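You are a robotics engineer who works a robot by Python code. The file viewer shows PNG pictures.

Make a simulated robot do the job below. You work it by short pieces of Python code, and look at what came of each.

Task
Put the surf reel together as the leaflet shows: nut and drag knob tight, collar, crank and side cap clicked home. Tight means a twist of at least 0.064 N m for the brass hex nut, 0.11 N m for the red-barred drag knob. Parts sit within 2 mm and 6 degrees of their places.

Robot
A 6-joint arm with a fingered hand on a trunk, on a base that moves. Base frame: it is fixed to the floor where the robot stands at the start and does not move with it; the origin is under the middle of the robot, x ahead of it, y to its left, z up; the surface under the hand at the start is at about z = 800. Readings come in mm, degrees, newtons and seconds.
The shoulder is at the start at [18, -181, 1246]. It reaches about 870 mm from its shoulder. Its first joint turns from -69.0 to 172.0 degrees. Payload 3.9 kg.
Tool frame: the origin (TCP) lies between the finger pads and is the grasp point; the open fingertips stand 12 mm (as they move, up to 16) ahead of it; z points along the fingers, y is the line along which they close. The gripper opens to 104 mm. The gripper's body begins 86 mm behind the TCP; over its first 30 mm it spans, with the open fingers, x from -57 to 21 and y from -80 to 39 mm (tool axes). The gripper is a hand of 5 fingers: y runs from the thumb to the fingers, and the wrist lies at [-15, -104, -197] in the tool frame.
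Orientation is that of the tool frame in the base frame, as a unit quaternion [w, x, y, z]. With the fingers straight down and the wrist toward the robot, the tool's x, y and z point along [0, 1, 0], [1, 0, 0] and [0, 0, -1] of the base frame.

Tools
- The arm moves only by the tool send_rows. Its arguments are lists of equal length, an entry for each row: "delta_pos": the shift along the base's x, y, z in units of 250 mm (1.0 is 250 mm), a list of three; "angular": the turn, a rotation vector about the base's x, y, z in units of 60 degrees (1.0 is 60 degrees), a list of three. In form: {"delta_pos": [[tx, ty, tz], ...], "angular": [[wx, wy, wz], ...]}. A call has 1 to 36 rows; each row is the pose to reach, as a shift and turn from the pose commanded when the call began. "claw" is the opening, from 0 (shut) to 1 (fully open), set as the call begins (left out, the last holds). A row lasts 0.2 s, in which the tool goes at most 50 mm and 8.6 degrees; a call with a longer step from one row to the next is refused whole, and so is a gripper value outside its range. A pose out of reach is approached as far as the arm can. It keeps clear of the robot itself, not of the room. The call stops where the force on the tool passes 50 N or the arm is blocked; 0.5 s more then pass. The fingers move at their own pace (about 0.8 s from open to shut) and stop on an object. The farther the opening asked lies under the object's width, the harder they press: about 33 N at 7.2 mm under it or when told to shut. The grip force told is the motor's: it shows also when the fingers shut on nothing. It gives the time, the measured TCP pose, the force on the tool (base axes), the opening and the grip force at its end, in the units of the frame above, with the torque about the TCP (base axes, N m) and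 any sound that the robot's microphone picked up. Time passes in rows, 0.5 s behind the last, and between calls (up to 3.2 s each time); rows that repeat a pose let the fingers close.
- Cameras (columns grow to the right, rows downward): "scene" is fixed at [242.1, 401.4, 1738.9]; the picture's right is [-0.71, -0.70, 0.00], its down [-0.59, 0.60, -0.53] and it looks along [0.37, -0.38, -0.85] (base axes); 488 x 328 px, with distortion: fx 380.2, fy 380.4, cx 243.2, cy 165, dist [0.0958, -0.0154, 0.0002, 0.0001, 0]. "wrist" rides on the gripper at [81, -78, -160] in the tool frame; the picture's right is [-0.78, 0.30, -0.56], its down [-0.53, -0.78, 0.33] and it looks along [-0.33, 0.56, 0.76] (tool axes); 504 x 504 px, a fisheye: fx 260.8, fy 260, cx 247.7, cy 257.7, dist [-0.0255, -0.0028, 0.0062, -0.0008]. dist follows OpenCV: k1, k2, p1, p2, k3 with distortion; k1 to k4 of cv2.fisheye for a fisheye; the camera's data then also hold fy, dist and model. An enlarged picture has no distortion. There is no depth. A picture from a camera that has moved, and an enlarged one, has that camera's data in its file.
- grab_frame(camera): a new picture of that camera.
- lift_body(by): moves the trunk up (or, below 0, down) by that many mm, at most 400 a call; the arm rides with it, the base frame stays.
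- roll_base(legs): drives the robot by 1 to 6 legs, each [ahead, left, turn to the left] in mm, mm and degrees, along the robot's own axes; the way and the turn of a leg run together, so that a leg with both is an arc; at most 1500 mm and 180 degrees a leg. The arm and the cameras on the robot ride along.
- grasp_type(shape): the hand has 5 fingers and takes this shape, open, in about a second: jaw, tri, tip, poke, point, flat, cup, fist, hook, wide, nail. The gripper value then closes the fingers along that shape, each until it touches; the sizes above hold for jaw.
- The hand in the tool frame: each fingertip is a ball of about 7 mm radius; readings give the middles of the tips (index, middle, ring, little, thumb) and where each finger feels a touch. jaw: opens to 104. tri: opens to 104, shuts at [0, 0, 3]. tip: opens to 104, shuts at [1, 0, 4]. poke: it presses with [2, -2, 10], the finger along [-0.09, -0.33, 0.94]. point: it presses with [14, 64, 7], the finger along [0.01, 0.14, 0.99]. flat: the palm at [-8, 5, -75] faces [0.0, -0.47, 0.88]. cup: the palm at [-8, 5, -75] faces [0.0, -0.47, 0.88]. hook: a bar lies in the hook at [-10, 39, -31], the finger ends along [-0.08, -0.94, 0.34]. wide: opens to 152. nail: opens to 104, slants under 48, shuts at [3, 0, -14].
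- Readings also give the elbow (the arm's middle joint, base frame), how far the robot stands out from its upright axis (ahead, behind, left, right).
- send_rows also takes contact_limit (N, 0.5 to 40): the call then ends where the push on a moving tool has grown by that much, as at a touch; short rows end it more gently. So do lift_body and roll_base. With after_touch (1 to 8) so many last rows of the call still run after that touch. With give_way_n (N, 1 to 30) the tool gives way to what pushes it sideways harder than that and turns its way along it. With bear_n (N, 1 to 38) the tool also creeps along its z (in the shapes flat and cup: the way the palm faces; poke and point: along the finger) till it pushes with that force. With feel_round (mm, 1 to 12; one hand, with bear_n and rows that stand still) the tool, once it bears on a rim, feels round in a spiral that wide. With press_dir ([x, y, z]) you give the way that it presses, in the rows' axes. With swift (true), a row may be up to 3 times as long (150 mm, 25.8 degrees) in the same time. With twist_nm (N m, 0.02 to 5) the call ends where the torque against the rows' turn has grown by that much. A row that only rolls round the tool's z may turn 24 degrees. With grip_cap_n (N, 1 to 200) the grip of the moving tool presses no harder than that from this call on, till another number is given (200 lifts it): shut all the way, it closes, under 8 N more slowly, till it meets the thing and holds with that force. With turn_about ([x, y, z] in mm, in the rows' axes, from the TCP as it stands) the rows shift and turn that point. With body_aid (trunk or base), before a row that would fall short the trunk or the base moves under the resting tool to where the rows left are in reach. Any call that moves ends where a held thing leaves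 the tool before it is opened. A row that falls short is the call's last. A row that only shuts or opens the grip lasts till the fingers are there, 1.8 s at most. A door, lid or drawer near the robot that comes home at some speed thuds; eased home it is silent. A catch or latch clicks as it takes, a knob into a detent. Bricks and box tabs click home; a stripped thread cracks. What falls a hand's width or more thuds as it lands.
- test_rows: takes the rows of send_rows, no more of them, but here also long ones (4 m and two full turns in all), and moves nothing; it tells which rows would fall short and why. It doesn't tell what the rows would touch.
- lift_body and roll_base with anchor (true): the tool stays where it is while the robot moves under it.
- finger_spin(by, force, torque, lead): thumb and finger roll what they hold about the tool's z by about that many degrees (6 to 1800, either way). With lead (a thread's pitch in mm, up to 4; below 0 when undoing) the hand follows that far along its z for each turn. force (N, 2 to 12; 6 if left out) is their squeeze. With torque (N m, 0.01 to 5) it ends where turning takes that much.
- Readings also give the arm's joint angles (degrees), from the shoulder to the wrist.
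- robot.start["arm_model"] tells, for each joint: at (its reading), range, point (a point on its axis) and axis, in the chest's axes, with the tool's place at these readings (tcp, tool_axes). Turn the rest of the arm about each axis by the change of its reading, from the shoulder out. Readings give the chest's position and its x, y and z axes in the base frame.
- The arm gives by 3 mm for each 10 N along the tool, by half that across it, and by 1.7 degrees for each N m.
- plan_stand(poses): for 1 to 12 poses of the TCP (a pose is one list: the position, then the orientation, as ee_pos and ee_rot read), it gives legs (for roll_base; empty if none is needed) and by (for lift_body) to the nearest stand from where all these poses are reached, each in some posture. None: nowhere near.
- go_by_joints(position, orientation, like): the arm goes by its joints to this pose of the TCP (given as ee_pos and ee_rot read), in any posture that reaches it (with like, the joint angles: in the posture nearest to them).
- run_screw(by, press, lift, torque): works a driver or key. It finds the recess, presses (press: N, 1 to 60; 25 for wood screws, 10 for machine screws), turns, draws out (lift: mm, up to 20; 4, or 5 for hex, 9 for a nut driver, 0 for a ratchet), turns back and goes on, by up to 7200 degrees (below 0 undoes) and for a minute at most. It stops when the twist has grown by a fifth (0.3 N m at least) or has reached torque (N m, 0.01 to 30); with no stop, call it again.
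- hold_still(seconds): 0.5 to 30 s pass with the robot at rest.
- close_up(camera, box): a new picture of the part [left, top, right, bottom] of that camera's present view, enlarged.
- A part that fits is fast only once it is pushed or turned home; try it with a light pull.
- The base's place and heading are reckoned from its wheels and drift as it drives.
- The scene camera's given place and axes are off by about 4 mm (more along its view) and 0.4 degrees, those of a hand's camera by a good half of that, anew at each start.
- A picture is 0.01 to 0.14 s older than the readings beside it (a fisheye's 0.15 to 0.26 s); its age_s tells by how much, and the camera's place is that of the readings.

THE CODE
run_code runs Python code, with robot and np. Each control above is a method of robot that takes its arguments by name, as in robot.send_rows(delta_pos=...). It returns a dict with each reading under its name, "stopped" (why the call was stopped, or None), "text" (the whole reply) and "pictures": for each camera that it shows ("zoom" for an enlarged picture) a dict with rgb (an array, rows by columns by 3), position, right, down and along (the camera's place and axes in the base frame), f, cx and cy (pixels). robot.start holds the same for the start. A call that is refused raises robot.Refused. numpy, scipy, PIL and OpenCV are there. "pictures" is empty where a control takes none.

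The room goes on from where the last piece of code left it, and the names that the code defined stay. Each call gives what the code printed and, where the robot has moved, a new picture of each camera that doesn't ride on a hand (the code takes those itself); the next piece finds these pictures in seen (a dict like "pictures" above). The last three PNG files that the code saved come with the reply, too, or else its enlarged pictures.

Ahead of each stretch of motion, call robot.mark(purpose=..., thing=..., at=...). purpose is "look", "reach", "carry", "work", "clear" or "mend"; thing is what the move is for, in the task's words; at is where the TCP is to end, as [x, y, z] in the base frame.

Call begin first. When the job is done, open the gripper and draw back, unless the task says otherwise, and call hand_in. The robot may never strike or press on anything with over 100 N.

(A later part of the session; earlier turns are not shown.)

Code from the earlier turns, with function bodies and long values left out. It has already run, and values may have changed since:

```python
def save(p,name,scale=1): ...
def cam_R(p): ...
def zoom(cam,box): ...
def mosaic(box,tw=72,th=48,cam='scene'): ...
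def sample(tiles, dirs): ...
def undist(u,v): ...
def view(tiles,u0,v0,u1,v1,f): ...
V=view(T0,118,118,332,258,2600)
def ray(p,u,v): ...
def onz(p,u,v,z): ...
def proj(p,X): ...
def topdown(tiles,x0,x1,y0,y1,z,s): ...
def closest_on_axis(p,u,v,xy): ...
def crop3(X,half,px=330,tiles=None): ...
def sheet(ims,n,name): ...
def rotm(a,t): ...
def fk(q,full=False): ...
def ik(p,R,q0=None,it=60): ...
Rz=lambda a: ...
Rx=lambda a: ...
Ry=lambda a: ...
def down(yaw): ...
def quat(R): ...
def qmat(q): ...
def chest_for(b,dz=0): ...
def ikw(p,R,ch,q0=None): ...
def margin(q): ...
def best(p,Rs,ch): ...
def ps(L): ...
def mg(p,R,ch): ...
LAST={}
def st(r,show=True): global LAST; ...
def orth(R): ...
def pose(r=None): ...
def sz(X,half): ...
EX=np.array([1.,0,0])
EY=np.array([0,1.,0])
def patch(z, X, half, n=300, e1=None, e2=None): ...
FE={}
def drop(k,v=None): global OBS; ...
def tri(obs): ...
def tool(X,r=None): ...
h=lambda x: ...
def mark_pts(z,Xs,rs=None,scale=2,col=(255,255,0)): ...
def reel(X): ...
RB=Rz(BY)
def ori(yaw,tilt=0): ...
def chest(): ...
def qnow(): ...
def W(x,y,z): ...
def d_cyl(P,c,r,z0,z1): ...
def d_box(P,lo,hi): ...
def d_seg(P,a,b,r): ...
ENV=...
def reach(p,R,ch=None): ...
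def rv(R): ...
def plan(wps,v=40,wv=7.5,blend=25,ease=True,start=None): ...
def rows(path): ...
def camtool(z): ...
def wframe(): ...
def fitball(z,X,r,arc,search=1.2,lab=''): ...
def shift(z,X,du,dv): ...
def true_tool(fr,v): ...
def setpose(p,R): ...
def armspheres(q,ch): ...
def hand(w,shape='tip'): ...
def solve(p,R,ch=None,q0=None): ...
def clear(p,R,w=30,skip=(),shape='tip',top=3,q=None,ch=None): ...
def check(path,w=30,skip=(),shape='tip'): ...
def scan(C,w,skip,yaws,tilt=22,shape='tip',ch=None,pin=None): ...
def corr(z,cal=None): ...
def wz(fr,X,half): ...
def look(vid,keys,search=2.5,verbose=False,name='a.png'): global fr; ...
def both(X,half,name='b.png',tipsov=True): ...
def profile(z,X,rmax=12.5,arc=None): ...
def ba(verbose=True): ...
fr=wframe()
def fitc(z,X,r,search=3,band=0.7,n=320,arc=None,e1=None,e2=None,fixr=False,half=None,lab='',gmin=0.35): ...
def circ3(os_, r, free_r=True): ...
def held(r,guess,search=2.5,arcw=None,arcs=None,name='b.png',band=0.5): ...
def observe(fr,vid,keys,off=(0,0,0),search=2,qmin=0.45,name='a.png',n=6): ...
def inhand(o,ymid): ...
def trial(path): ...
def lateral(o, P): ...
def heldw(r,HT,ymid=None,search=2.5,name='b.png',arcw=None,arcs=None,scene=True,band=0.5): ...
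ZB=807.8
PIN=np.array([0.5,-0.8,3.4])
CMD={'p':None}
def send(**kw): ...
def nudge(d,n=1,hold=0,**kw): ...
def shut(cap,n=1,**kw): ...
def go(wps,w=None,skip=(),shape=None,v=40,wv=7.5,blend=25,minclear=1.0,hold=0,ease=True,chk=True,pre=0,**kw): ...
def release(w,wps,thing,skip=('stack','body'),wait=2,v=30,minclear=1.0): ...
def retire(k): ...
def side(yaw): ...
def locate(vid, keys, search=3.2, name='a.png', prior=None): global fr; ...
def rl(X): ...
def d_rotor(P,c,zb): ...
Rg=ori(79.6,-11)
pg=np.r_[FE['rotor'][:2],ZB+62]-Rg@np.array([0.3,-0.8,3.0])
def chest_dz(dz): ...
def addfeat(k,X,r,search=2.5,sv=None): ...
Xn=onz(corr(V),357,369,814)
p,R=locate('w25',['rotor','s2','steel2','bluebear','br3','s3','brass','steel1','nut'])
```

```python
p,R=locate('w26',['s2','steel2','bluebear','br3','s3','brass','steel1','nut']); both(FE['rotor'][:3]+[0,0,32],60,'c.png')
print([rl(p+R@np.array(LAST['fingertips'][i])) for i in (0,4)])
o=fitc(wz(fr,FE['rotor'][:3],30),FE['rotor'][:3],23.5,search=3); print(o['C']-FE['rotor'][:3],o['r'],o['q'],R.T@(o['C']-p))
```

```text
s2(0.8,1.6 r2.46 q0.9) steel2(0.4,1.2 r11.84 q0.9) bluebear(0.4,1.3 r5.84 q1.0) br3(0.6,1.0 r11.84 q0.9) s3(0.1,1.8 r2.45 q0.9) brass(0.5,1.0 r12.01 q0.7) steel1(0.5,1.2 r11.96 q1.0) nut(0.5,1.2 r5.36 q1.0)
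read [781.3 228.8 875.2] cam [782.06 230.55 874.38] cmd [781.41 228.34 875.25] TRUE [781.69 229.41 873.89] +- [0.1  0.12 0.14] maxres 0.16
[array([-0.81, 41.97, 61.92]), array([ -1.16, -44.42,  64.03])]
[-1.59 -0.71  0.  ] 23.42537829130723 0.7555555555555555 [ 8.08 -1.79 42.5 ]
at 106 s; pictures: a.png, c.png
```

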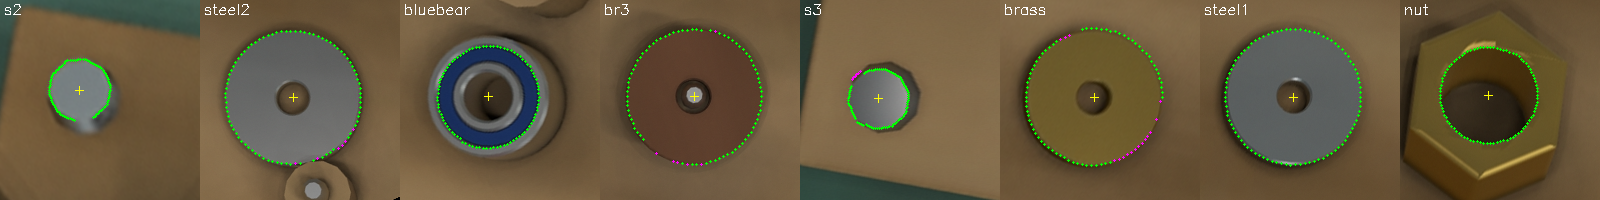

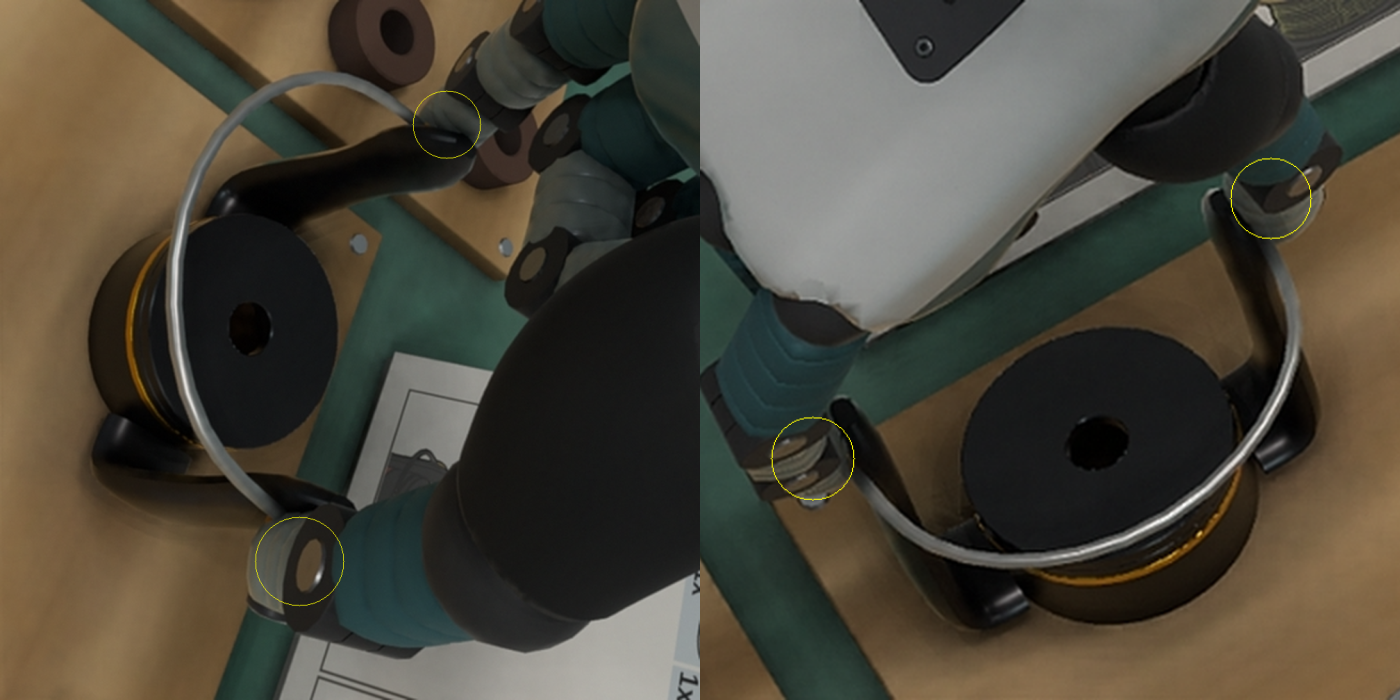

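```python
HT=np.array([8.08,-1.79,42.5]); retire('rotor'); Rr=R.copy()
ph=FE['top'][:3]+[0,0,23+5]-Rr@HT
robot.mark(purpose='carry',thing='rotor',at=ph.round().tolist())
r=st(robot.lift_body(by=60)); CMD['p']=p+[0,0,60]; setpose(0.5*(CMD['p']+pose()[0]),R); p,_=pose(); print(r['chest position'],r['trunk travel left (down, up)'])
wps=[(p+[-30,-10,60],None,30),(np.r_[ph[:2]+[110,20],ph[2]+6],Rr,50),(np.r_[ph[:2]+[10,2],ph[2]+4],Rr,8),(ph,Rr)]
path=plan(wps); check(path,76); print(trial(path))
for pp,RR in path: print(pp,(pp+RR@HT-[0,0,23]-FE['top'][:3]))
```

```text
t 107.2 p [781.  230.3 934.1] z [0.189, -0.035, -0.981] yaw 79.6 F [-0.5, 0.1, 0.4] T [0.0, 0.01, 0.02] w 74.5 gf 13.8  
   > touch: [[0.0, 36.1, 3.5], -, -, -, [0.6, -39.5, 1.6]]
   > stops so far: 1
[22.0, 160.3, 1348.0] [-451.0, 7.0]
rows 11 clear [(68.9, 'shaft', 'forearm', 2), (109.4, 'leaflet', 'curl3', 0), (121.7, 'nut', 'thumb', 0), (124.8, 'board', 'fing0', 0)] jmargin 2.8 ikerr 0.2 dq 22
every row is in reach
[772.77 226.99 951.15] [ 273.62  103.46 -134.56]
[754.33 220.29 984.54] [ 255.18   96.76 -101.17]
[ 728.63  207.66 1010.4 ] [229.48  84.13 -75.31]
[ 699.79  192.19 1031.23] [200.65  68.65 -54.48]
[ 670.96  176.71 1052.06] [171.81  53.17 -33.65]
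[ 641.98  161.29 1072.73] [142.84  37.75 -12.98]
[ 609.53  147.51 1088.58] [110.38  23.98   2.87]
[ 572.89  137.26 1095.46] [73.74 13.72  9.75]
[ 534.76  130.15 1095.22] [35.62  6.61  9.51]
[ 509.99  125.66 1094.27] [10.84  2.13  8.56]
[ 499.15  123.54 1090.71] [0. 0. 5.]
at 107 s; pictures: scene
```

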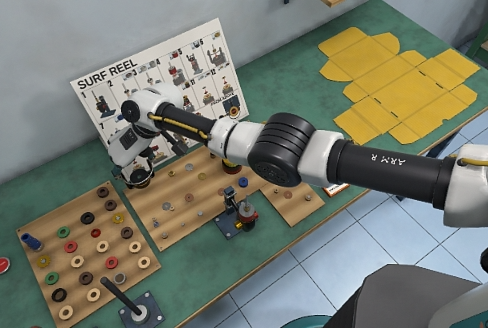

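```python
print(trial(plan(wps,v=32)+plan([(np.r_[ph[:2],992],Rr)],v=15,start=(ph,Rr))))
r=go(wps,v=32,hold=2)
```

```text
every row is in reach
rows 16 clear [(69.3, 'shaft', 'forearm', 2), (107.5, 'leaflet', 'curl3', 0), (119.9, 'nut', 'thumb', 0), (122.7, 'board', 'fing0', 0)] jmargin 2.8 ikerr 0.2 dq 19
t 110.7 p [ 497.1  120.9 1094. ] z [0.191, -0.033, -0.981] yaw 79.6 F [0.8, 0.1, -0.7] T [-0.01, 0.0, -0.02] w 74.5 gf 13.8  
   > mean force: [-0.15, -0.02, -0.75]
   > touch: [[-1.0, 37.4, 4.4], -, -, -, [0.9, -39.8, 3.1]]
   > joints allow a turn about the tool's z of: [10.0, -50.0]
   > stops so far: 1
   err [-2.05 -2.64  3.29] [ 0.17 -0.09  0.01]
at 111 s; pictures: scene
```

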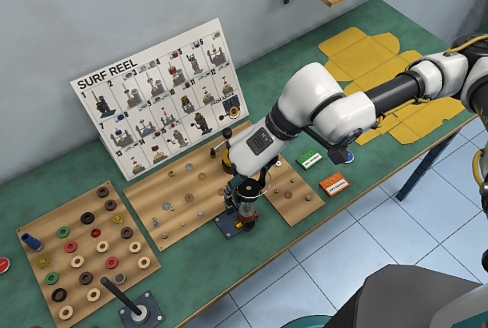

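```python
p,R=locate('w27',['s2','steel2','bluebear','br3','s3','brass','steel1','br1','bluecap','br2'])
H2,X=heldw(23.45,HT,ymid=-1.8,search=3); both(X-[0,0,10],62,'c.png')
```

```text
s2(-0.4,-0.2 r2.90 q0.6 REJ) steel2(0.5,0.2 r11.74 q0.6) bluebear(2.7,-2.9 r5.93 q0.1 REJ) br3(2.3,-1.6 r12.94 q0.1 REJ) s3(0.1,-0.1 r2.83 q0.8) brass(-2.8,-1.0 r11.91 q0.1 REJ) steel1(-3.2,-2.8 r12.25 q0.0 REJ) br1(0.3,0.2 r12.33 q0.8) bluecap(0.5,0.2 r13.42 q1.0) br2(0.1,0.2 r12.09 q0.7)
read [ 497.1  120.9 1094. ] cam [ 496.85  121.76 1092.77] cmd [ 499.49  123.09 1090.61] TRUE [ 496.81  121.32 1092.97] +- [0.39 0.41 0.34] maxres 0.17
ymid -1.8 in hand [ 7.54 -1.8  42.39] r at that depth 23.39 q 0.74 OFF [-1.88 -2.22 30.46]
  scene at that height OFF [-2.2  -2.59 30.46] q 0.64 r 23.48 | triangulated [-2.36 -2.38 31.07] gap 0.07 tilt [-0.04  0.36]
at 111 s; pictures: a.png, b.png, c.png
```

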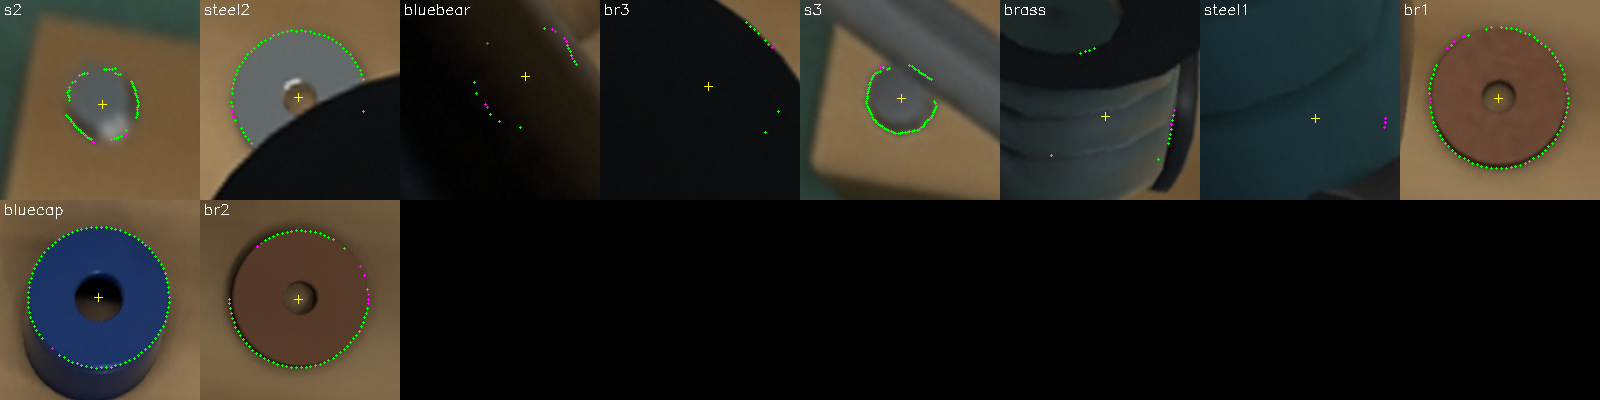

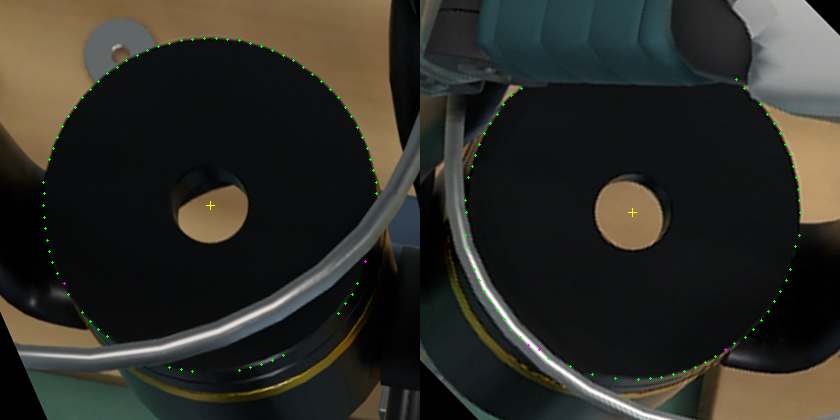

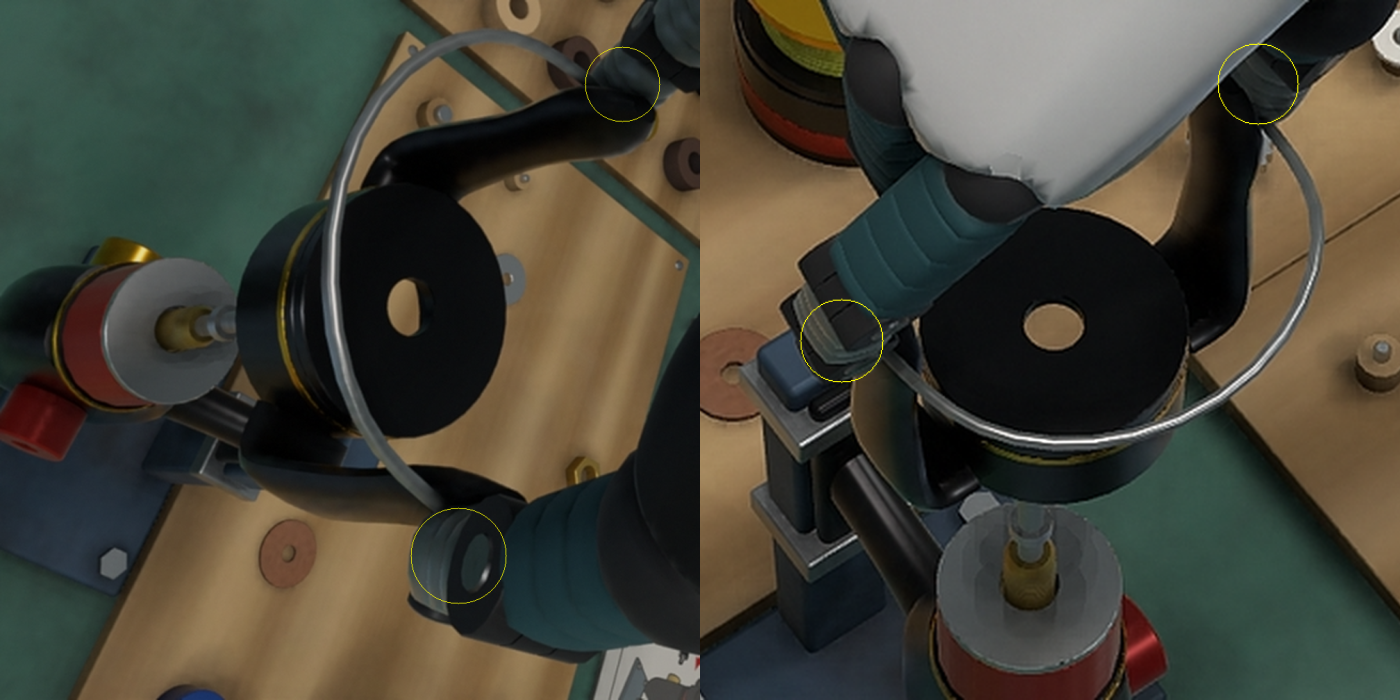

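```python
d=np.array([2.0,1.7,0]); zt=FE['top'][2]+30.7; HT=H2
r=go([(p+d+[0,0,-6],None,2),(p+d+[0,0,946-zt],None)],v=6,skip=('shaft',),ease=False,contact_limit=3)
```

```text
rows 18 clear [(40.0, 'stack', 'thumb', 17), (63.5, 'body', 'thumb', 17), (75.1, 'stem', 'thumb', 17), (79.2, 'post', 'thumb', 17)] jmargin 3.1 ikerr 0.1 dq 11
t 115.7 p [499.2 123.3 992.6] z [0.193, -0.035, -0.981] yaw 79.6 F [-0.5, 0.4, 0.8] T [0.01, 0.01, 0.0] w 72.2 gf 14.0 STOP: stopped in row 18: the force on the tool changed by as much as was asked; the commanded pose now lies on the row's line, as far along as the tool got
   > touch: [[1.2, 36.7, 3.8], -, -, -, [0.1, -39.9, 2.9]]
   > joints allow a turn about the tool's z of: [50.0, -50.0]
   > stops so far: 1
   > stopped in row 18: the force on the tool changed by as much as was asked; the commanded pose now lies on the row's line, as far along as the tool got
   err [0.39 0.28 3.79] [-0.08 -0.25  0.  ]
at 116 s; pictures: scene
```

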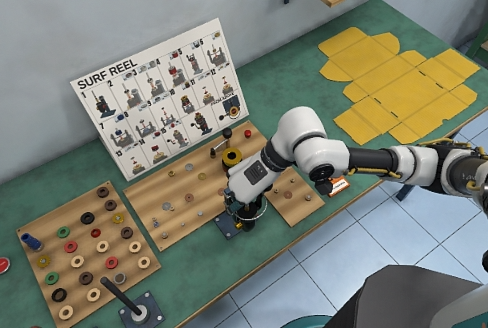

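```python
p,R=locate('w28',['top','steel2','bluebear','br3','s3','brass','steel1','br1','bluecap','br2'])
H2,X=heldw(23.45,HT,ymid=-1.8,search=3); print(X,LAST['fingertips']); both(X+[0,0,20],62,'c.png')
```

```text
top(1.5,1.2 r1.68 q0.7) steel2(0.6,1.2 r12.07 q0.3 REJ) bluebear(1.2,1.0 r5.72 q0.4 REJ) br3(0.8,0.6 r12.02 q0.8) s3(1.1,1.2 r2.93 q0.9) brass(2.3,-2.9 r12.38 q0.1 REJ) steel1(-2.8,-3.2 r12.30 q0.2 REJ) br1(-0.5,0.4 r11.53 q0.3 REJ) bluecap(0.6,0.6 r13.47 q1.0) br2(0.1,0.4 r11.98 q0.9)
read [499.2 123.3 992.6] cam [498.85 124.82 992.59] cmd [499.2 123.3 992.6] TRUE [498.54 124.11 991.61] +- [0.17 0.12 0.17] maxres 0.17
ymid -1.8 in hand [ 7.22 -1.8  43.24] r at that depth 23.49 q 0.69 OFF [  0.5    0.51 -71.67]
  scene at that height OFF [ -1.4    1.57 -71.67] q 0.39 r 23.72 | triangulated [ -0.39   0.9  -71.93] gap 0.99 tilt [-1.3   3.96]
[499.57 122.17 947.79] [[1.0, 41.4, 3.3], [-9.5, -2.7, -57.8], [-24.4, -5.5, -65.8], [-36.7, -5.7, -71.3], [-0.9, -45.3, 3.0]]
at 116 s; pictures: a.png, b.png, c.png
```

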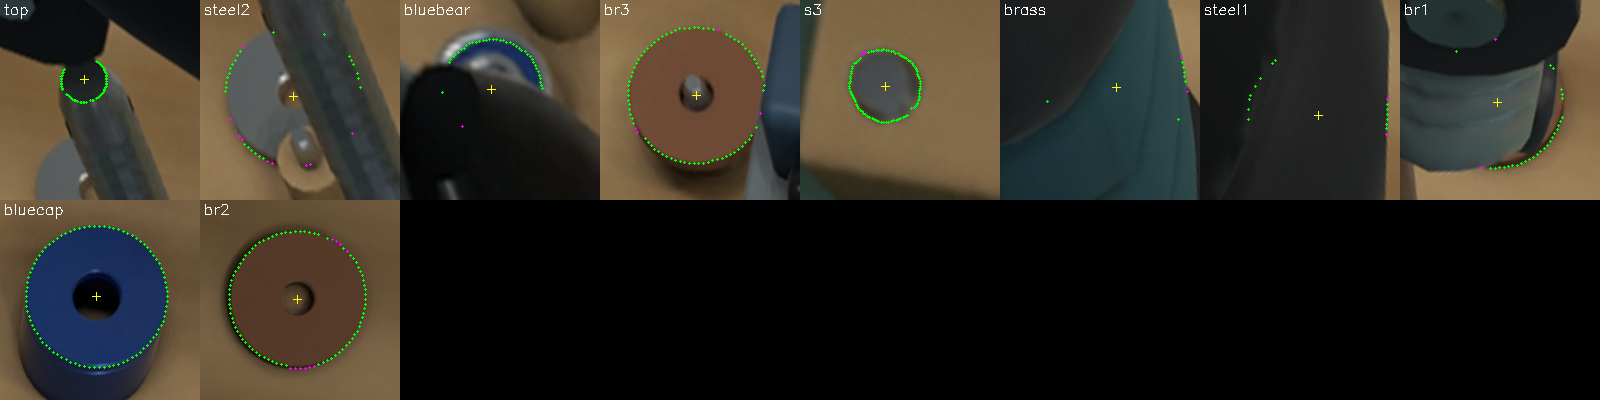

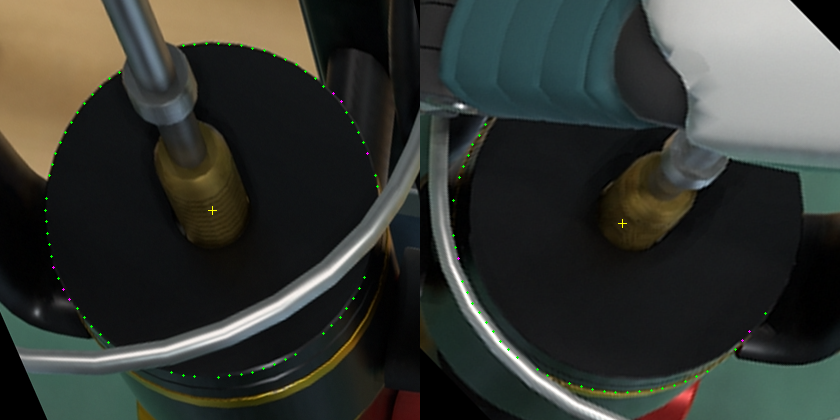

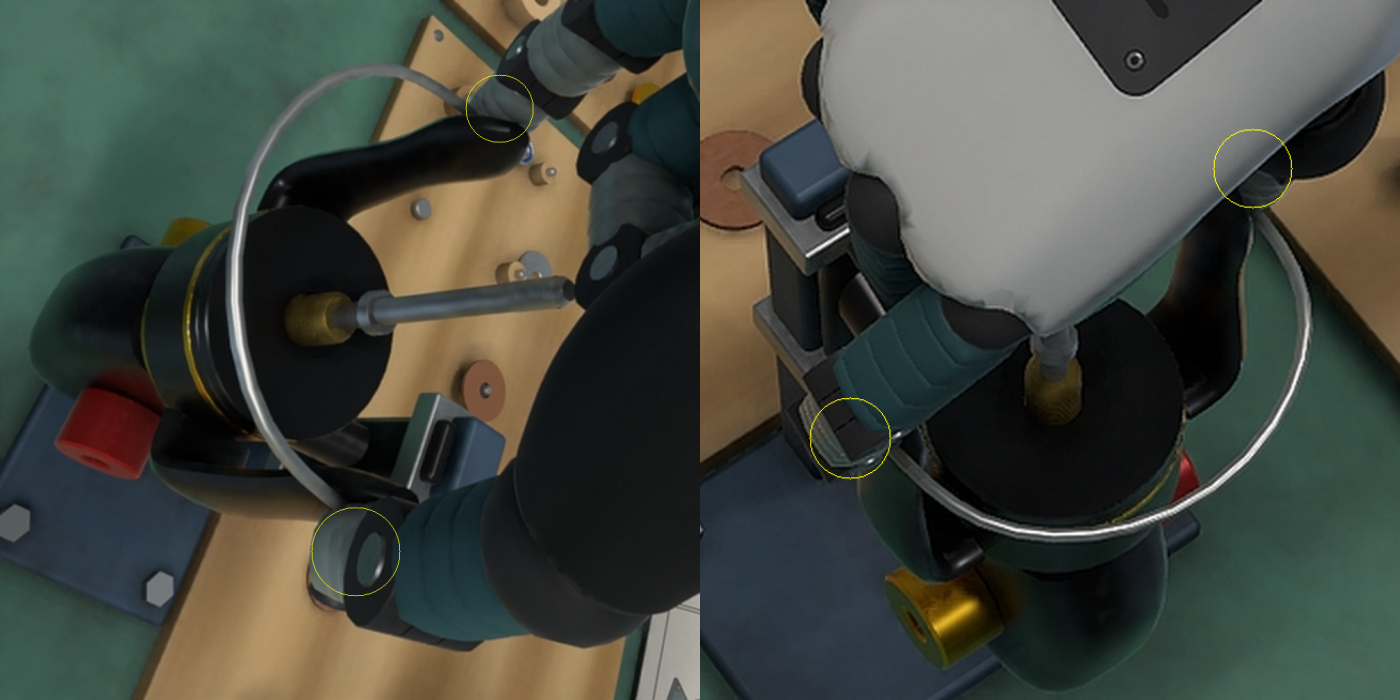

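```python
ZR=948.3
ENV['rotor_on']=lambda P:d_rotor(P,FE['body'],ZR-23)
ENV['nut']=lambda P:d_cyl(P,FE['nut'],9.5,ZB,814.3)
def hand(w,shape='tip'):
    a=w/2+6.5; H=[]
    def cap(p,q,r0,r1,n,lab):
        for t in np.linspace(0,1,n): H.append((np.array(p)*(1-t)+np.array(q)*t,r0*(1-t)+r1*t,lab))
    tIP=(2,-np.interp(w,[10,34,98],[22,32.5,57]),np.interp(w,[10,98],[-17,-24])); tM=(2,-np.interp(w,[10,34,98],[29,33.5,48]),-44)
    cap((0,-a-1,3),tIP,8.5,9.5,4,'thumb'); cap(tIP,tM,9.5,11.5,4,'thumb'); cap(tM,(-3,-36,-70),12,17,3,'thumb'); cap((-3,-36,-70),(-3,-40,-90),17,18,2,'thumb')
    for i,(x,dz) in enumerate([(4,0),(-11,0),(-28,-4),(-44,-12)]):
        M=(x+(4 if i==0 else 0),32,-78+dz*0.5)
        if i==0 or shape=='jaw' or (shape=='tri' and i==1):
            Pp=(x,np.interp(w,[10,34,98],[33,39,44]),np.interp(w,[10,98],[-27,-39])+dz); cap(((0 if shape!='tri' else 8.5) if i==0 else x,a,3+dz*1.5),Pp,7.3,9,5,'fing%d'%i)
        else:
            Pp=(x,28-2*i,-33+dz*1.1); cap((x+2,-3-2*i,-37+dz*1.1),Pp,8,9,4,'curl%d'%i)
        cap(Pp,M,9,11,4,'prox%d'%i)
    for x in (5,-17,-40): cap((x,22,-90),(x*0.6-6,-50,-130),16,22,5,'palm')
    cap((-15,-65,-150),(-15,-104,-197),36,48,3,'wrist'); H.append((np.array((84,-83,-167)),23,'cam'))
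    return np.array([h_[0] for h_ in H],float),np.array([h_[1] for h_ in H],float),[h_[2] for h_ in H]
for t in (0,8,15,22):
    print('tilt',t); scan(np.r_[FE['nut'][:2],ZB+3],27,('nut','board'),(-35.3,24.7),tilt=t,pin=np.array([0,0,0.])); scan(np.r_[FE['nut'][:2],ZB+35],27,('nut','board'),(24.7,),tilt=t,pin=np.array([0,0,0.]))
```

```text
tilt 0
   -35.3 X22 [60, 6, 2, -51, -33, 98] [(13.7, 'leaflet', 'fing0'), (53.0, 'br3', 'thumb'), (65.4, 'shaft', 'forearm')]
   24.7 X9 [49, 13, 19, 19, -32, -16] [(15.2, 'leaflet', 'fing0'), (17.6, 'shaft', 'forearm'), (40.4, 'rotor_on', 'forearm')]
   24.7 31 [44, 14, 33, 18, -42, -12] [(18.6, 'shaft', 'forearm'), (32.1, 'leaflet', 'fing0'), (38.5, 'rotor_on', 'forearm')]
tilt 8
   -35.3 X9 [58, 7, 2, -49, -29, 101] [(13.6, 'leaflet', 'fing0'), (43.9, 'shaft', 'forearm'), (51.5, 'br3', 'thumb')]
   24.7 X14 [42, 16, 33, 29, -40, -16] [(10.3, 'leaflet', 'curl3'), (17.0, 'shaft', 'forearm'), (26.6, 'rotor_on', 'forearm')]
   24.7 20 [50, 17, 22, 32, -40, -22] [(27.2, 'leaflet', 'curl3'), (48.1, 'shaft', 'forearm'), (64.0, 'br3', 'thumb')]
tilt 15
   -35.3 7 [48, 8, 9, -39, -31, 94] [(-14.8, 'shaft', 'forearm'), (-9.2, 'rotor_on', 'forearm'), (13.5, 'leaflet', 'fing0')]
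   24.7 X23 [59, 18, 2, 48, -33, -37] [(4.7, 'leaflet', 'curl3'), (57.0, 'br3', 'thumb'), (63.6, 'crank', 'wrist')]
   24.7 X8 [58, 19, 8, 46, -39, -33] [(21.6, 'leaflet', 'curl3'), (63.8, 'br3', 'thumb'), (80.4, 'shaft', 'forearm')]
tilt 22
   -35.3 23 [39, 8, 25, -31, -31, 90] [(-34.2, 'shaft', 'forearm'), (-22.5, 'rotor_on', 'forearm'), (3.7, 'post', 'forearm')]
   24.7 X34 [57, 20, 5, 56, -39, -39] [(-0.7, 'leaflet', 'curl3'), (45.8, 'crank', 'wrist'), (58.5, 'br3', 'thumb')]
   24.7 X22 [48, 21, 25, 50, -48, -26] [(16.2, 'leaflet', 'curl3'), (63.6, 'br3', 'thumb'), (65.8, 'shaft', 'forearm')]
at 116 s; pictures: none, as the robot has not moved
```

```python
ch0=chest()
def chest_dz(dz):
    hd=Rz(28.6)@EX; f=-dz/100
    return np.array([21.0,160.5,1347.2])+[0,0,dz]+hd*12*f, rotm(Rz(28.6)@EY,np.radians(1.6*f))@ch0[1]
for tz in (0,-15,-25,-35,-50):
    ch=chest_dz(tz)
    for yaw in (24.7,32,40):
        out=[]
        for z_ in (ZB+70,ZB+35,ZB+10,ZB-4):
            Rg=ori(yaw,0); pp=np.r_[FE['nut'][:2],z_]; q,e=solve(pp,Rg,ch); out.append((int(q[2]),round(e,1),min(c[0] for c in clear(pp,Rg,27,ch=ch,top=20) if c[1] in('shaft','rotor_on'))))
        print(tz,yaw,[(a,float(b),c) for a,b,c in out])
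```

```text
0 24.7 [(47, 0.0, 23.2), (35, 0.0, 15.2), (14, 1.2, 28.8), (26, 8.7, 2.6)]
0 32 [(45, 0.1, 34.0), (31, 0.1, 29.3), (8, 6.2, 47.5), (4, 14.6, 46.4)]
0 40 [(41, 0.2, 48.4), (16, 0.8, 60.6), (27, 14.2, 29.0), (4, 20.4, 56.5)]
-15 24.7 [(52, 0.0, 14.1), (42, 0.1, 2.9), (31, 0.1, -0.6), (19, 0.1, 6.8)]
-15 32 [(50, 0.0, 24.8), (39, 0.0, 15.3), (26, 0.1, 16.6), (19, 3.7, 18.0)]
-15 40 [(46, 0.0, 38.2), (34, 0.1, 32.6), (20, 3.8, 35.6), (32, 11.0, 12.5)]
-25 24.7 [(55, 0.0, 8.8), (46, 0.0, -3.1), (37, 0.0, -9.2), (30, 0.1, -10.2)]
-25 32 [(53, 0.0, 19.6), (44, 0.1, 8.7), (34, 0.0, 4.8), (24, 0.1, 8.4)]
-25 40 [(50, 0.0, 32.5), (39, 0.0, 24.2), (25, 0.1, 27.3), (21, 5.0, 23.4)]
-35 24.7 [(57, 0.1, 4.2), (49, 0.0, -7.9), (42, 0.1, -14.9), (36, 0.0, -17.8)]
-35 32 [(56, 0.0, 15.1), (47, 0.0, 3.7), (39, 0.0, -2.1), (33, 0.1, -3.4)]
-35 40 [(53, 0.0, 27.7), (43, 0.1, 18.0), (33, 0.1, 14.7), (22, 0.1, 20.3)]
-50 24.7 [(61, 0.1, -1.6), (54, 0.0, -12.6), (48, 0.0, -18.7), (43, 0.1, -21.5)]
-50 32 [(59, 0.1, 9.6), (52, 0.0, -1.4), (46, 0.0, -8.3), (41, 0.2, -10.7)]
-50 40 [(57, 0.2, 20.8), (49, 0.0, 10.4), (41, 0.2, 5.6), (36, 0.0, 4.0)]
at 116 s; pictures: none, as the robot has not moved
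```

```python
ENV_save=dict(ENV)
ENV['spool_on']=lambda P:d_cyl(P,FE['body'],30,950,1006)
FE['gear']=np.r_[onz(corr(V),986,366,819.5),10]; FE['knob']=np.r_[onz(corr(V),976,262,822),17]
def best_yaws(nm,z_,w,tilt,tz,yaws=range(-40,101,10),skip=()):
    ch=chest_dz(tz); out=[]
    for yaw in yaws:
        Rg=ori(yaw,tilt); cs=[]; ok=True
        for dz in (0,35):
            pp=np.r_[FE[nm][:2],z_+dz]; q,e=solve(pp,Rg,ch); ok&=e<1 and margin(q).min()>3
            cs+=clear(pp,Rg,w,(nm,'board','nut')+tuple(skip),ch=ch,q=q,top=1)
        if ok: out.append('%d:%d%s'%(yaw,min(cs)[0],min(cs)[1][:5]))
    print(nm,tz,' '.join(out))
for nm,z_,w,sk in [('steel1',ZB,34,('spool',)),('brass',ZB,34,('spool',)),('br1',ZB,34,('spool','bluecap')),('br2',ZB,34,('spool',)),('br3',ZB+12,34,('spool',)),('steel2',ZB,34,('spool','br3','bluebear')),('bluebear',ZB,26,('spool_on',)),('white',ZB+12,26,('spool_on',)),('gear',ZB+12,30,('spool_on',)),('bluecap',ZB+12,38,('spool_on',)),('spool',ZB+45,66,('spool_on',)),('knob',ZB+25,24,('spool',))]:
    for tz in ((0,-35) if nm in('steel1','steel2','brass') else (0,)): best_yaws(nm,z_,w,0,tz,skip=sk)
ENV=dict(ENV_save)
```

```text
steel1 0 -30:-26spool -20:-33shaft -10:-32spool 0:-26spool 10:-14spool 20:3spool 30:20leafl 40:19leafl
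steel1 -35 -40:-37spool -30:-46spool -20:-48spool -10:-47spool 0:-37spool 10:-22spool 20:-6rotor 30:6rotor 40:19leafl 50:18leafl
brass 0 -40:-47spool -30:-53spool -20:-56spool -10:-55spool 0:-45spool 10:-30spool 20:-13spool 30:5spool 40:16crank 50:20crank 60:26crank 70:28crank
brass -35 -40:-48spool -30:-58spool -20:-66spool -10:-58spool 0:-43spool 10:-30rotor 20:-14rotor 30:3rotor 40:16crank 50:20crank 60:26crank 70:28crank 80:23crank
br1 0 -40:-37rotor -30:-46rotor -20:-56spool -10:-67spool 0:-71spool 10:-63spool 20:-53spool 30:-35spool 40:-22spool 50:-5rotor 60:11rotor 70:29post 80:29post 90:25post 100:20post
br2 0 -40:-17rotor -30:-2rotor -20:13rotor -10:32rotor 0:52rotor 10:51white 20:47white 30:46white 40:47white 50:50white 60:53knob 70:55white 80:56white 90:58white 100:61knob
br3 0 -40:7rotor -30:-1rotor -20:-11rotor -10:-21rotor 0:-31rotor 10:-39spool 20:-40spool 30:-35shaft 40:-20shaft 50:-8spool 60:3spool 70:16spool 80:24spool 90:36post
steel2 0 -30:31rotor -20:22rotor -10:12rotor 0:2rotor 10:-6rotor 20:-14spool 30:-18spool 40:-14shaft 50:-10shaft 60:1shaft
steel2 -35 -40:28rotor -30:20rotor -20:13rotor -10:6rotor 0:-2rotor 10:-14rotor 20:-24rotor 30:-34spool 40:-31spool 50:-35shaft 60:-27shaft 70:-16shaft 80:8shaft
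bluebear 0 -30:20rod -20:31rod -10:43rod 0:43rotor 10:35rotor 20:25rotor 30:16rotor 40:7spool 50:2spool 60:5spool 70:15shaft
white 0 -40:19knob -30:14knob -20:8knob -10:3knob 0:-2knob 10:-6knob 20:-7knob 30:-7knob 40:-7knob 50:-4knob 60:0knob 70:4knob 80:5knob 90:8knob 100:8knob
gear 0 -40:-24rotor -30:-12knob -20:-8knob -10:-3knob 0:2knob 10:4knob 20:5knob 30:8knob 40:8knob 50:9knob 60:10knob 70:11spool 80:7spool 90:4knob 100:0knob
bluecap 0 -40:-74spool -30:-62spool -20:-46rotor -10:-40rotor 0:-26rotor 10:-12rotor 20:-13rotor 30:-9spool 40:-9spool 50:-6spool 60:-4spool 70:-4spool 80:-2spool 90:0spool 100:0spool
spool 0 -40:-35spool -30:-25spool -20:-17spool -10:-7spool 0:-1crank 10:-7crank 20:-10crank 30:-7crank 40:-3crank 50:-2crank 60:-3crank 70:0crank 80:5crank 90:11crank
knob 0 -40:1rotor -30:15rotor -20:23white -10:21white 0:19white 10:17white 20:17white 30:17white 40:18white 50:20white 60:22crank 70:19crank 80:20crank 90:22crank 100:28crank
at 116 s; pictures: none, as the robot has not moved
```

```python
p,R=pose(); CMD['p']=p.copy()
robot.mark(purpose='clear',thing='rotor',at=(p+[25,0,55]).round().tolist())
r=st(robot.grasp_type(shape='nail')); print(r['fingertips']); setpose(p,R)
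r=go([(p+[2,0,42],None,15),(p+[35,0,56],None)],skip=('shaft',),shape='tip',v=25,minclear=-2)
setpose(0.5*(pose()[0]+CMD['p']),pose()[1])
Rg=ori(42,0); pa=np.r_[FE['nut'][:2],ZB+35+45]
robot.mark(purpose='reach',thing='brass hex nut',at=np.r_[FE['nut'][:2],ZB+5].round().tolist())
r=go([(np.array([660,125,1030.]),ori(58,-3),60),(pa+[-20,-3,50],Rg,30),(pa,Rg)],w=28,shape='tip'); print(r['fingertips'])
```

```text
t 116.6 p [498.8 124.5 993. ] z [0.193, -0.035, -0.981] yaw 79.6 F [-0.3, 0.6, 2.1] T [-0.01, 0.02, -0.01] w 92.3 gf 0.3  
   > touch: [-, [-6.1, -0.9, -25.9], -, -, -]
   > stops so far: 1
[[0.4, 55.1, 2.5], [-9.5, -2.8, -49.5], [-25.1, -6.4, -58.6], [-36.7, -7.2, -64.8], [0.1, -56.9, 2.7]]
rows 5 clear [(2.5, 'rotor_on', 'thumb', 0), (49.9, 'stack', 'thumb', 0), (72.5, 'body', 'thumb', 0), (84.7, 'stem', 'thumb', 0)] jmargin 8.4 ikerr 0.2 dq 5
t 119.0 p [ 538.5  125.4 1047.4] z [0.191, -0.035, -0.981] yaw 79.6 F [-0.6, -0.8, -0.1] T [0.01, 0.03, 0.0] w 98.1 gf 0.0  
   > joints allow a turn about the tool's z of: [60.0, -40.0]
   > stops so far: 1
   err [ 4.96  1.29 -0.21] [-0.1   0.09 -0.04]
rows 10 clear [(40.5, 'shaft', 'thumb', 0), (53.2, 'leaflet', 'curl3', 9), (56.6, 'rotor_on', 'fing0', 0), (63.0, 'nut', 'thumb', 9)] jmargin 15.2 ikerr 0.0 dq 14
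t 122.1 p [775.1 141.5 884.8] z [0.001, -0.003, -1.0] yaw 41.9 F [-0.2, -0.1, 0.5] T [0.04, 0.03, -0.01] w 28.8 gf 0.1  
   > joints allow a turn about the tool's z of: [80.0, -10.0]
   > stops so far: 1
   err [ 0.19 -1.06 -3.  ] [-0.15 -0.06 -0.05]
[[2.3, 21.5, -13.9], [-9.3, -3.6, -47.5], [-24.6, -7.4, -55.8], [-36.2, -8.4, -61.5], [1.5, -22.1, -15.7]]
at 122 s; pictures: scene
```

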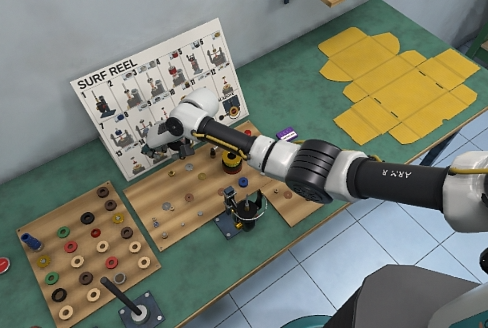

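```python
p,R=locate('w29',['s2','steel2','bluebear','br3','s3','brass','steel1','br1','nut']); both(p+R@[0,0,-28],48,'b.png')
save(sz(W(0,0,965),62),'c.png',2); ZN1=(wz(fr,p+R@[0,0,-28],48),sz(p+R@[0,0,-28],48),p.copy(),R.copy())
```

```text
s2(-0.9,-0.9 r2.45 q0.9) steel2(-1.0,-1.4 r11.85 q0.9) bluebear(-1.0,-1.4 r5.81 q1.0) br3(-0.7,-1.3 r11.93 q0.9) s3(-1.2,-1.1 r2.43 q0.9) brass(-0.8,-1.1 r11.90 q0.8) steel1(-0.8,-1.1 r11.96 q1.0) br1(-0.7,-1.2 r11.98 q0.8) nut(-0.9,-1.1 r5.35 q1.0)
read [775.1 141.5 884.8] cam [775.37 142.13 885.12] cmd [772.43 141.91 887.91] TRUE [776.17 143.38 885.27] +- [0.11 0.13 0.16] maxres 0.17
at 122 s; pictures: a.png, b.png, c.png
```

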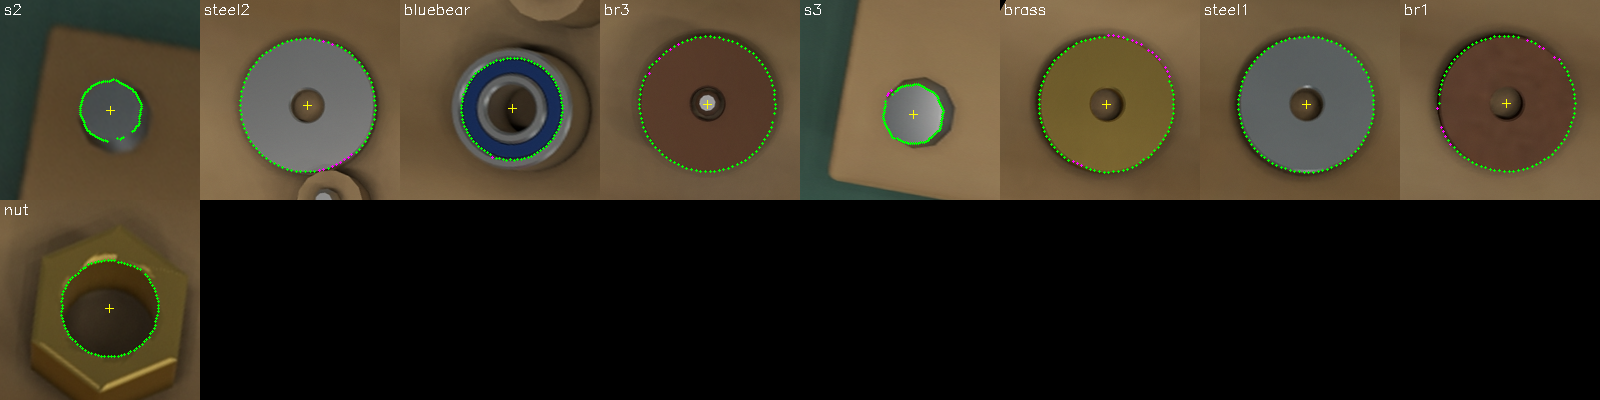

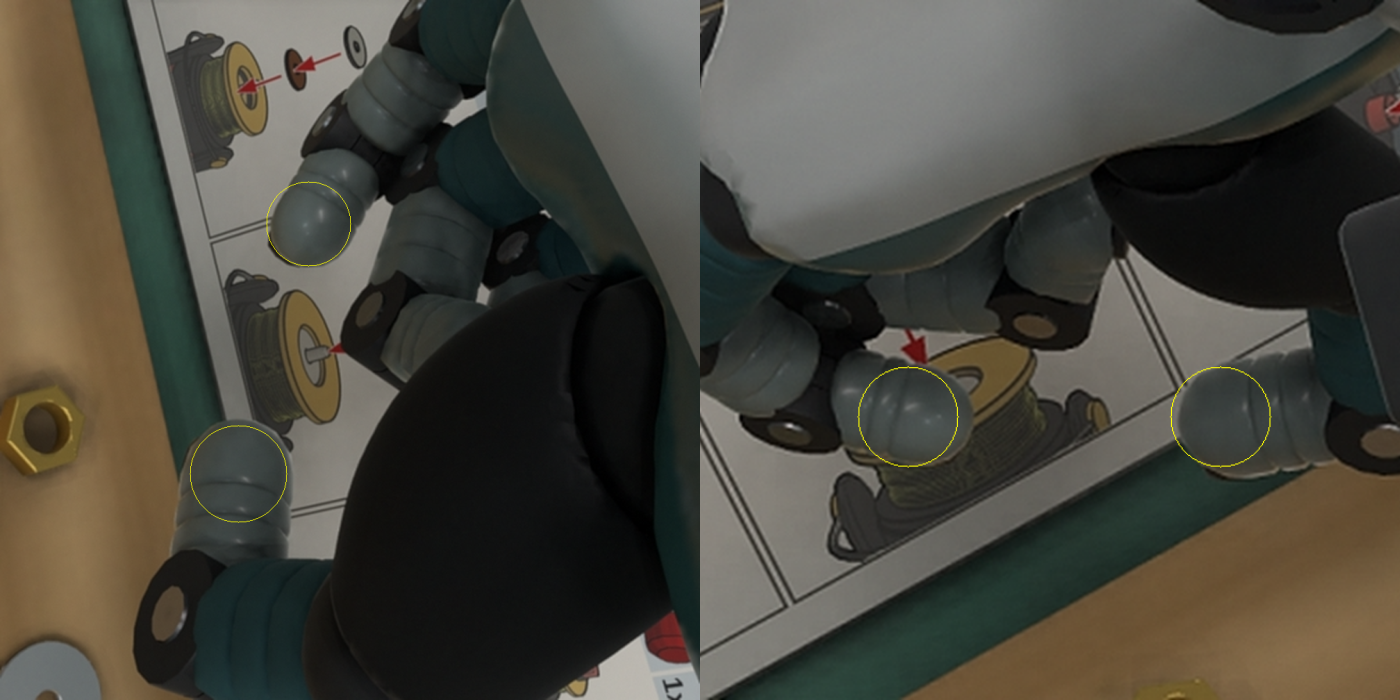

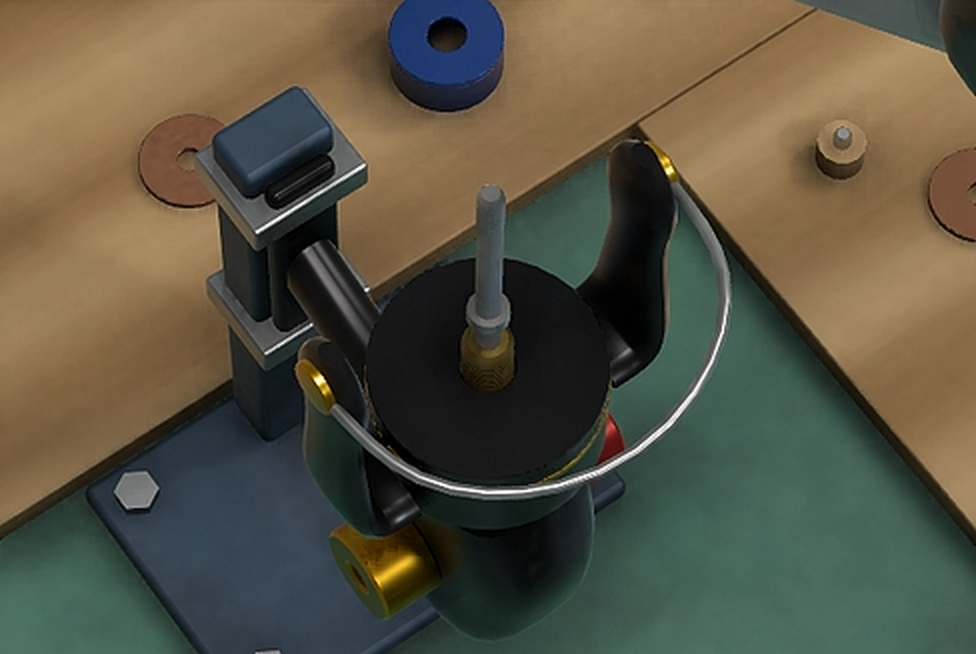

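```python
zw_,zs_,pn,Rn=ZN1
def pw(u,v): return (u+0.5)*504/700-0.5,(v+0.5)*504/700-0.5
def ps_(u,v,H=327,Wd=488): return (u-700+0.5)*H/700-0.5+(Wd*2-H*2)//2/2,(v+0.5)*H/700-0.5
for k,a,b in [('tIP disc',(170,612),(1382,440)),('iDIP disc',(327,120),(790,432)),('mDIP disc',(370,310),(1035,325))]:
    X,e=tri([(zw_,*pw(*a)),(zs_,*ps_(*b))]); print(k,Rn.T@(X-pn),round(e,2))
# rotor's heading on the reel, from the two pivots
zc=sz(W(0,0,965),62); zc_=corr(zc)
A=onz(zc_,h(312),h(385),ZR-23+62.6); B=onz(zc_,h(664),h(160),ZR-23+62.6); print(reel(A),reel(B),np.degrees(np.arctan2(-(reel(A)-reel(B))[0],(reel(A)-reel(B))[1])))
for tilt in (7,):
  for yaw in (10,20,30,40,50):
    Rg=ori(yaw,tilt); out=[]
    for z_ in (1030,995,962,957.5):
        pp=np.r_[FE['top'][:2],z_]-Rg@PIN; q,e=solve(pp,Rg); out.append((round(margin(q).min()) if e<1 else 'X',clear(pp,Rg,22,('stack','shaft'),top=1)[0]))
    print(yaw,out)
for tz in (-15,-25,-35):
    ch=chest_dz(tz)
    for yaw in (24.7,30,36,42):
        out=[]
        for z_ in (ZB+55,ZB+30,ZB+11):
            Rg=ori(yaw,7); pp=np.r_[FE['nut'][:2],z_]; q,e=solve(pp,Rg,ch); out.append((int(q[2]),float(round(e,1)),min(c[0] for c in clear(pp,Rg,27,ch=ch,top=20) if c[1] in('shaft','rotor_on'))))
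        print(tz,yaw,out,clear(pp,Rg,27,('nut','board'),ch=ch,top=1))
```

```text
tIP disc [  8.74 -45.48 -22.69] 0.79
iDIP disc [  9.87  35.13 -21.71] 0.48
mDIP disc [  1.14   0.08 -36.51] 0.11
[  0.27  39.45 987.9 ] [  0.47 -40.54 987.9 ] 0.1492616340919112
10 [(6, (36.9, 'rotor_on', 'thumb')), (9, (15.5, 'rotor_on', 'thumb')), (13, (-0.1, 'rotor_on', 'curl2')), (14, (-3.8, 'rotor_on', 'curl2'))]
20 [(5, (35.0, 'rotor_on', 'thumb')), (9, (14.9, 'rotor_on', 'thumb')), (13, (2.5, 'rotor_on', 'thumb')), (13, (0.4, 'rotor_on', 'curl2'))]
30 [(5, (33.2, 'rotor_on', 'thumb')), (9, (12.8, 'rotor_on', 'thumb')), (13, (1.9, 'rotor_on', 'thumb')), (14, (0.5, 'rotor_on', 'thumb'))]
40 [(6, (31.6, 'rotor_on', 'thumb')), (10, (9.9, 'rotor_on', 'thumb')), (14, (1.5, 'rotor_on', 'thumb')), (15, (0.5, 'rotor_on', 'thumb'))]
50 [(8, (30.3, 'rotor_on', 'thumb')), (12, (7.4, 'rotor_on', 'thumb')), (16, (-0.8, 'rotor_on', 'thumb')), (16, (-1.6, 'rotor_on', 'thumb'))]
-15 24.7 [(45, 0.0, 25.9), (36, 0.2, 20.9), (23, 0.1, 25.3)] [(15.3, 'leaflet', 'curl3')]
-15 30 [(42, 0.0, 36.4), (30, 0.1, 34.9), (20, 3.8, 36.8)] [(13.3, 'leaflet', 'curl3')]
-15 36 [(36, 0.2, 49.5), (17, 2.0, 59.7), (2, 11.6, 70.9)] [(11.5, 'leaflet', 'curl3')]
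-15 42 [(21, 0.2, 74.9), (4, 11.1, 85.8), (5, 20.0, 72.1)] [(10.1, 'leaflet', 'curl3')]
-25 24.7 [(49, 0.1, 20.8), (41, 0.0, 14.3), (33, 0.0, 12.3)] [(12.3, 'shaft', 'forearm')]
-25 30 [(46, 0.0, 30.6), (37, 0.1, 25.8), (25, 0.1, 29.2)] [(13.3, 'leaflet', 'curl3')]
-25 36 [(41, 0.0, 42.0), (28, 0.2, 42.2), (11, 5.5, 54.6)] [(11.5, 'leaflet', 'curl3')]
-25 42 [(32, 0.1, 56.8), (13, 4.9, 69.8), (3, 14.2, 73.3)] [(10.1, 'leaflet', 'curl3')]
-35 24.7 [(52, 0.1, 16.8), (45, 0.0, 9.7), (38, 0.1, 5.7)] [(5.7, 'shaft', 'forearm')]
-35 30 [(49, 0.0, 26.1), (42, 0.0, 19.9), (33, 0.0, 17.6)] [(13.3, 'leaflet', 'curl3')]
-35 36 [(45, 0.0, 36.2), (36, 0.2, 32.0), (19, 0.2, 41.0)] [(11.5, 'leaflet', 'curl3')]
-35 42 [(38, 0.0, 48.0), (21, 0.2, 55.6), (9, 8.8, 62.5)] [(10.1, 'leaflet', 'curl3')]
at 122 s; pictures: 659_zoom.png
```

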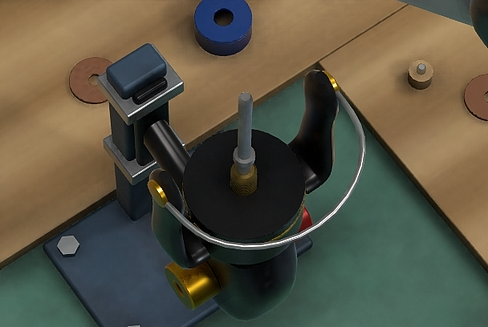

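```python
p,R=pose()
r=st(robot.grasp_type(shape='tip'))
r=st(robot.lift_body(by=-20)); print(r['chest position']); CMD['p']=p+[0,0,-20]; setpose(0.5*(CMD['p']+pose()[0]),R)
Rg=ori(25.5,7); pg=np.r_[FE['nut'][:2],ZB+8.5]-Rg@np.array([0.8,-0.5,3.4]); print(pg,solve(pg,Rg))
r=go([(pg+[0,0,17],Rg)],w=28,v=15,wv=4,hold=2)
```

```text
t 123.0 p [775.4 141.7 885.2] z [-0.001, -0.002, -1.0] yaw 41.9 F [-0.1, 0.0, 0.2] T [-0.03, -0.01, 0.0] w 96.1 gf 0.1  
   > stops so far: 1
t 124.1 p [775.8 142.  866.6] z [0.001, -0.003, -1.0] yaw 41.9 F [0.2, -1.0, 0.0] T [0.01, 0.0, -0.03] w 97.6 gf 0.1  
   > stops so far: 1
[22.7, 158.8, 1328.6]
[775.88 141.68 819.58] (array([ 48.57,  16.52,  24.95,  31.3 , -41.06, -21.33]), np.float64(0.08088860715952545))
rows 9 clear [(14.0, 'nut', 'thumb', 6), (17.3, 'board', 'thumb', 6), (22.1, 'shaft', 'forearm', 6), (23.4, 'leaflet', 'curl3', 6)] jmargin 34.0 ikerr 0.0 dq 6
t 126.3 p [776.3 141.2 836.8] z [-0.057, 0.111, -0.992] yaw 25.9 F [-0.6, -0.3, 0.6] T [0.03, 0.03, 0.02] w 26.9 gf 0.0  
   > mean force: [0.09, 0.08, -0.05]
   > joints allow a turn about the tool's z of: [60.0, -10.0]
   > stops so far: 1
   err [ 0.42 -0.48  0.22] [0.1  0.24 0.38]
at 126 s; pictures: scene
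```

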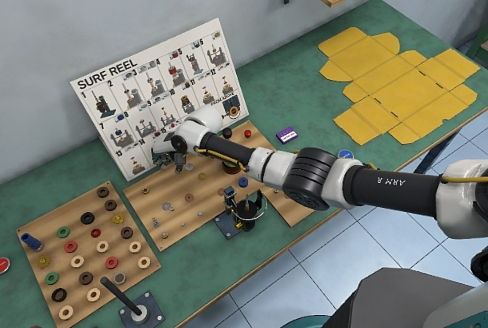

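```python
p,R=locate('w30',['s2','steel2','bluebear','br3','brass','steel1','br1','nut']); both(FE['nut'][:3]+[0,0,10],34); print(pg-p,LAST['fingertips'])
```

```text
s2(0.3,1.3 r2.45 q1.0) steel2(-0.2,1.0 r11.80 q0.9) bluebear(-0.3,1.1 r5.83 q1.0) br3(-0.1,0.7 r11.91 q1.0) brass(-0.2,0.7 r11.92 q0.9) steel1(-0.0,0.6 r12.01 q0.8) br1(-0.1,0.8 r12.26 q0.8) nut(5.1,-0.9 r7.02 q0.0 REJ)
read [776.3 141.2 836.8] cam [775.75 143.   836.83] cmd [776.06 142.37 835.91] TRUE [775.96 142.17 836.39] +- [0.07 0.09 0.15] maxres 0.12
[ -0.08  -0.48 -16.81] [[-0.4, 20.5, 4.4], [-9.3, -3.6, -47.5], [-24.6, -7.4, -55.8], [-36.1, -7.7, -62.8], [-0.5, -22.2, 2.7]]
at 126 s; pictures: a.png, b.png
```

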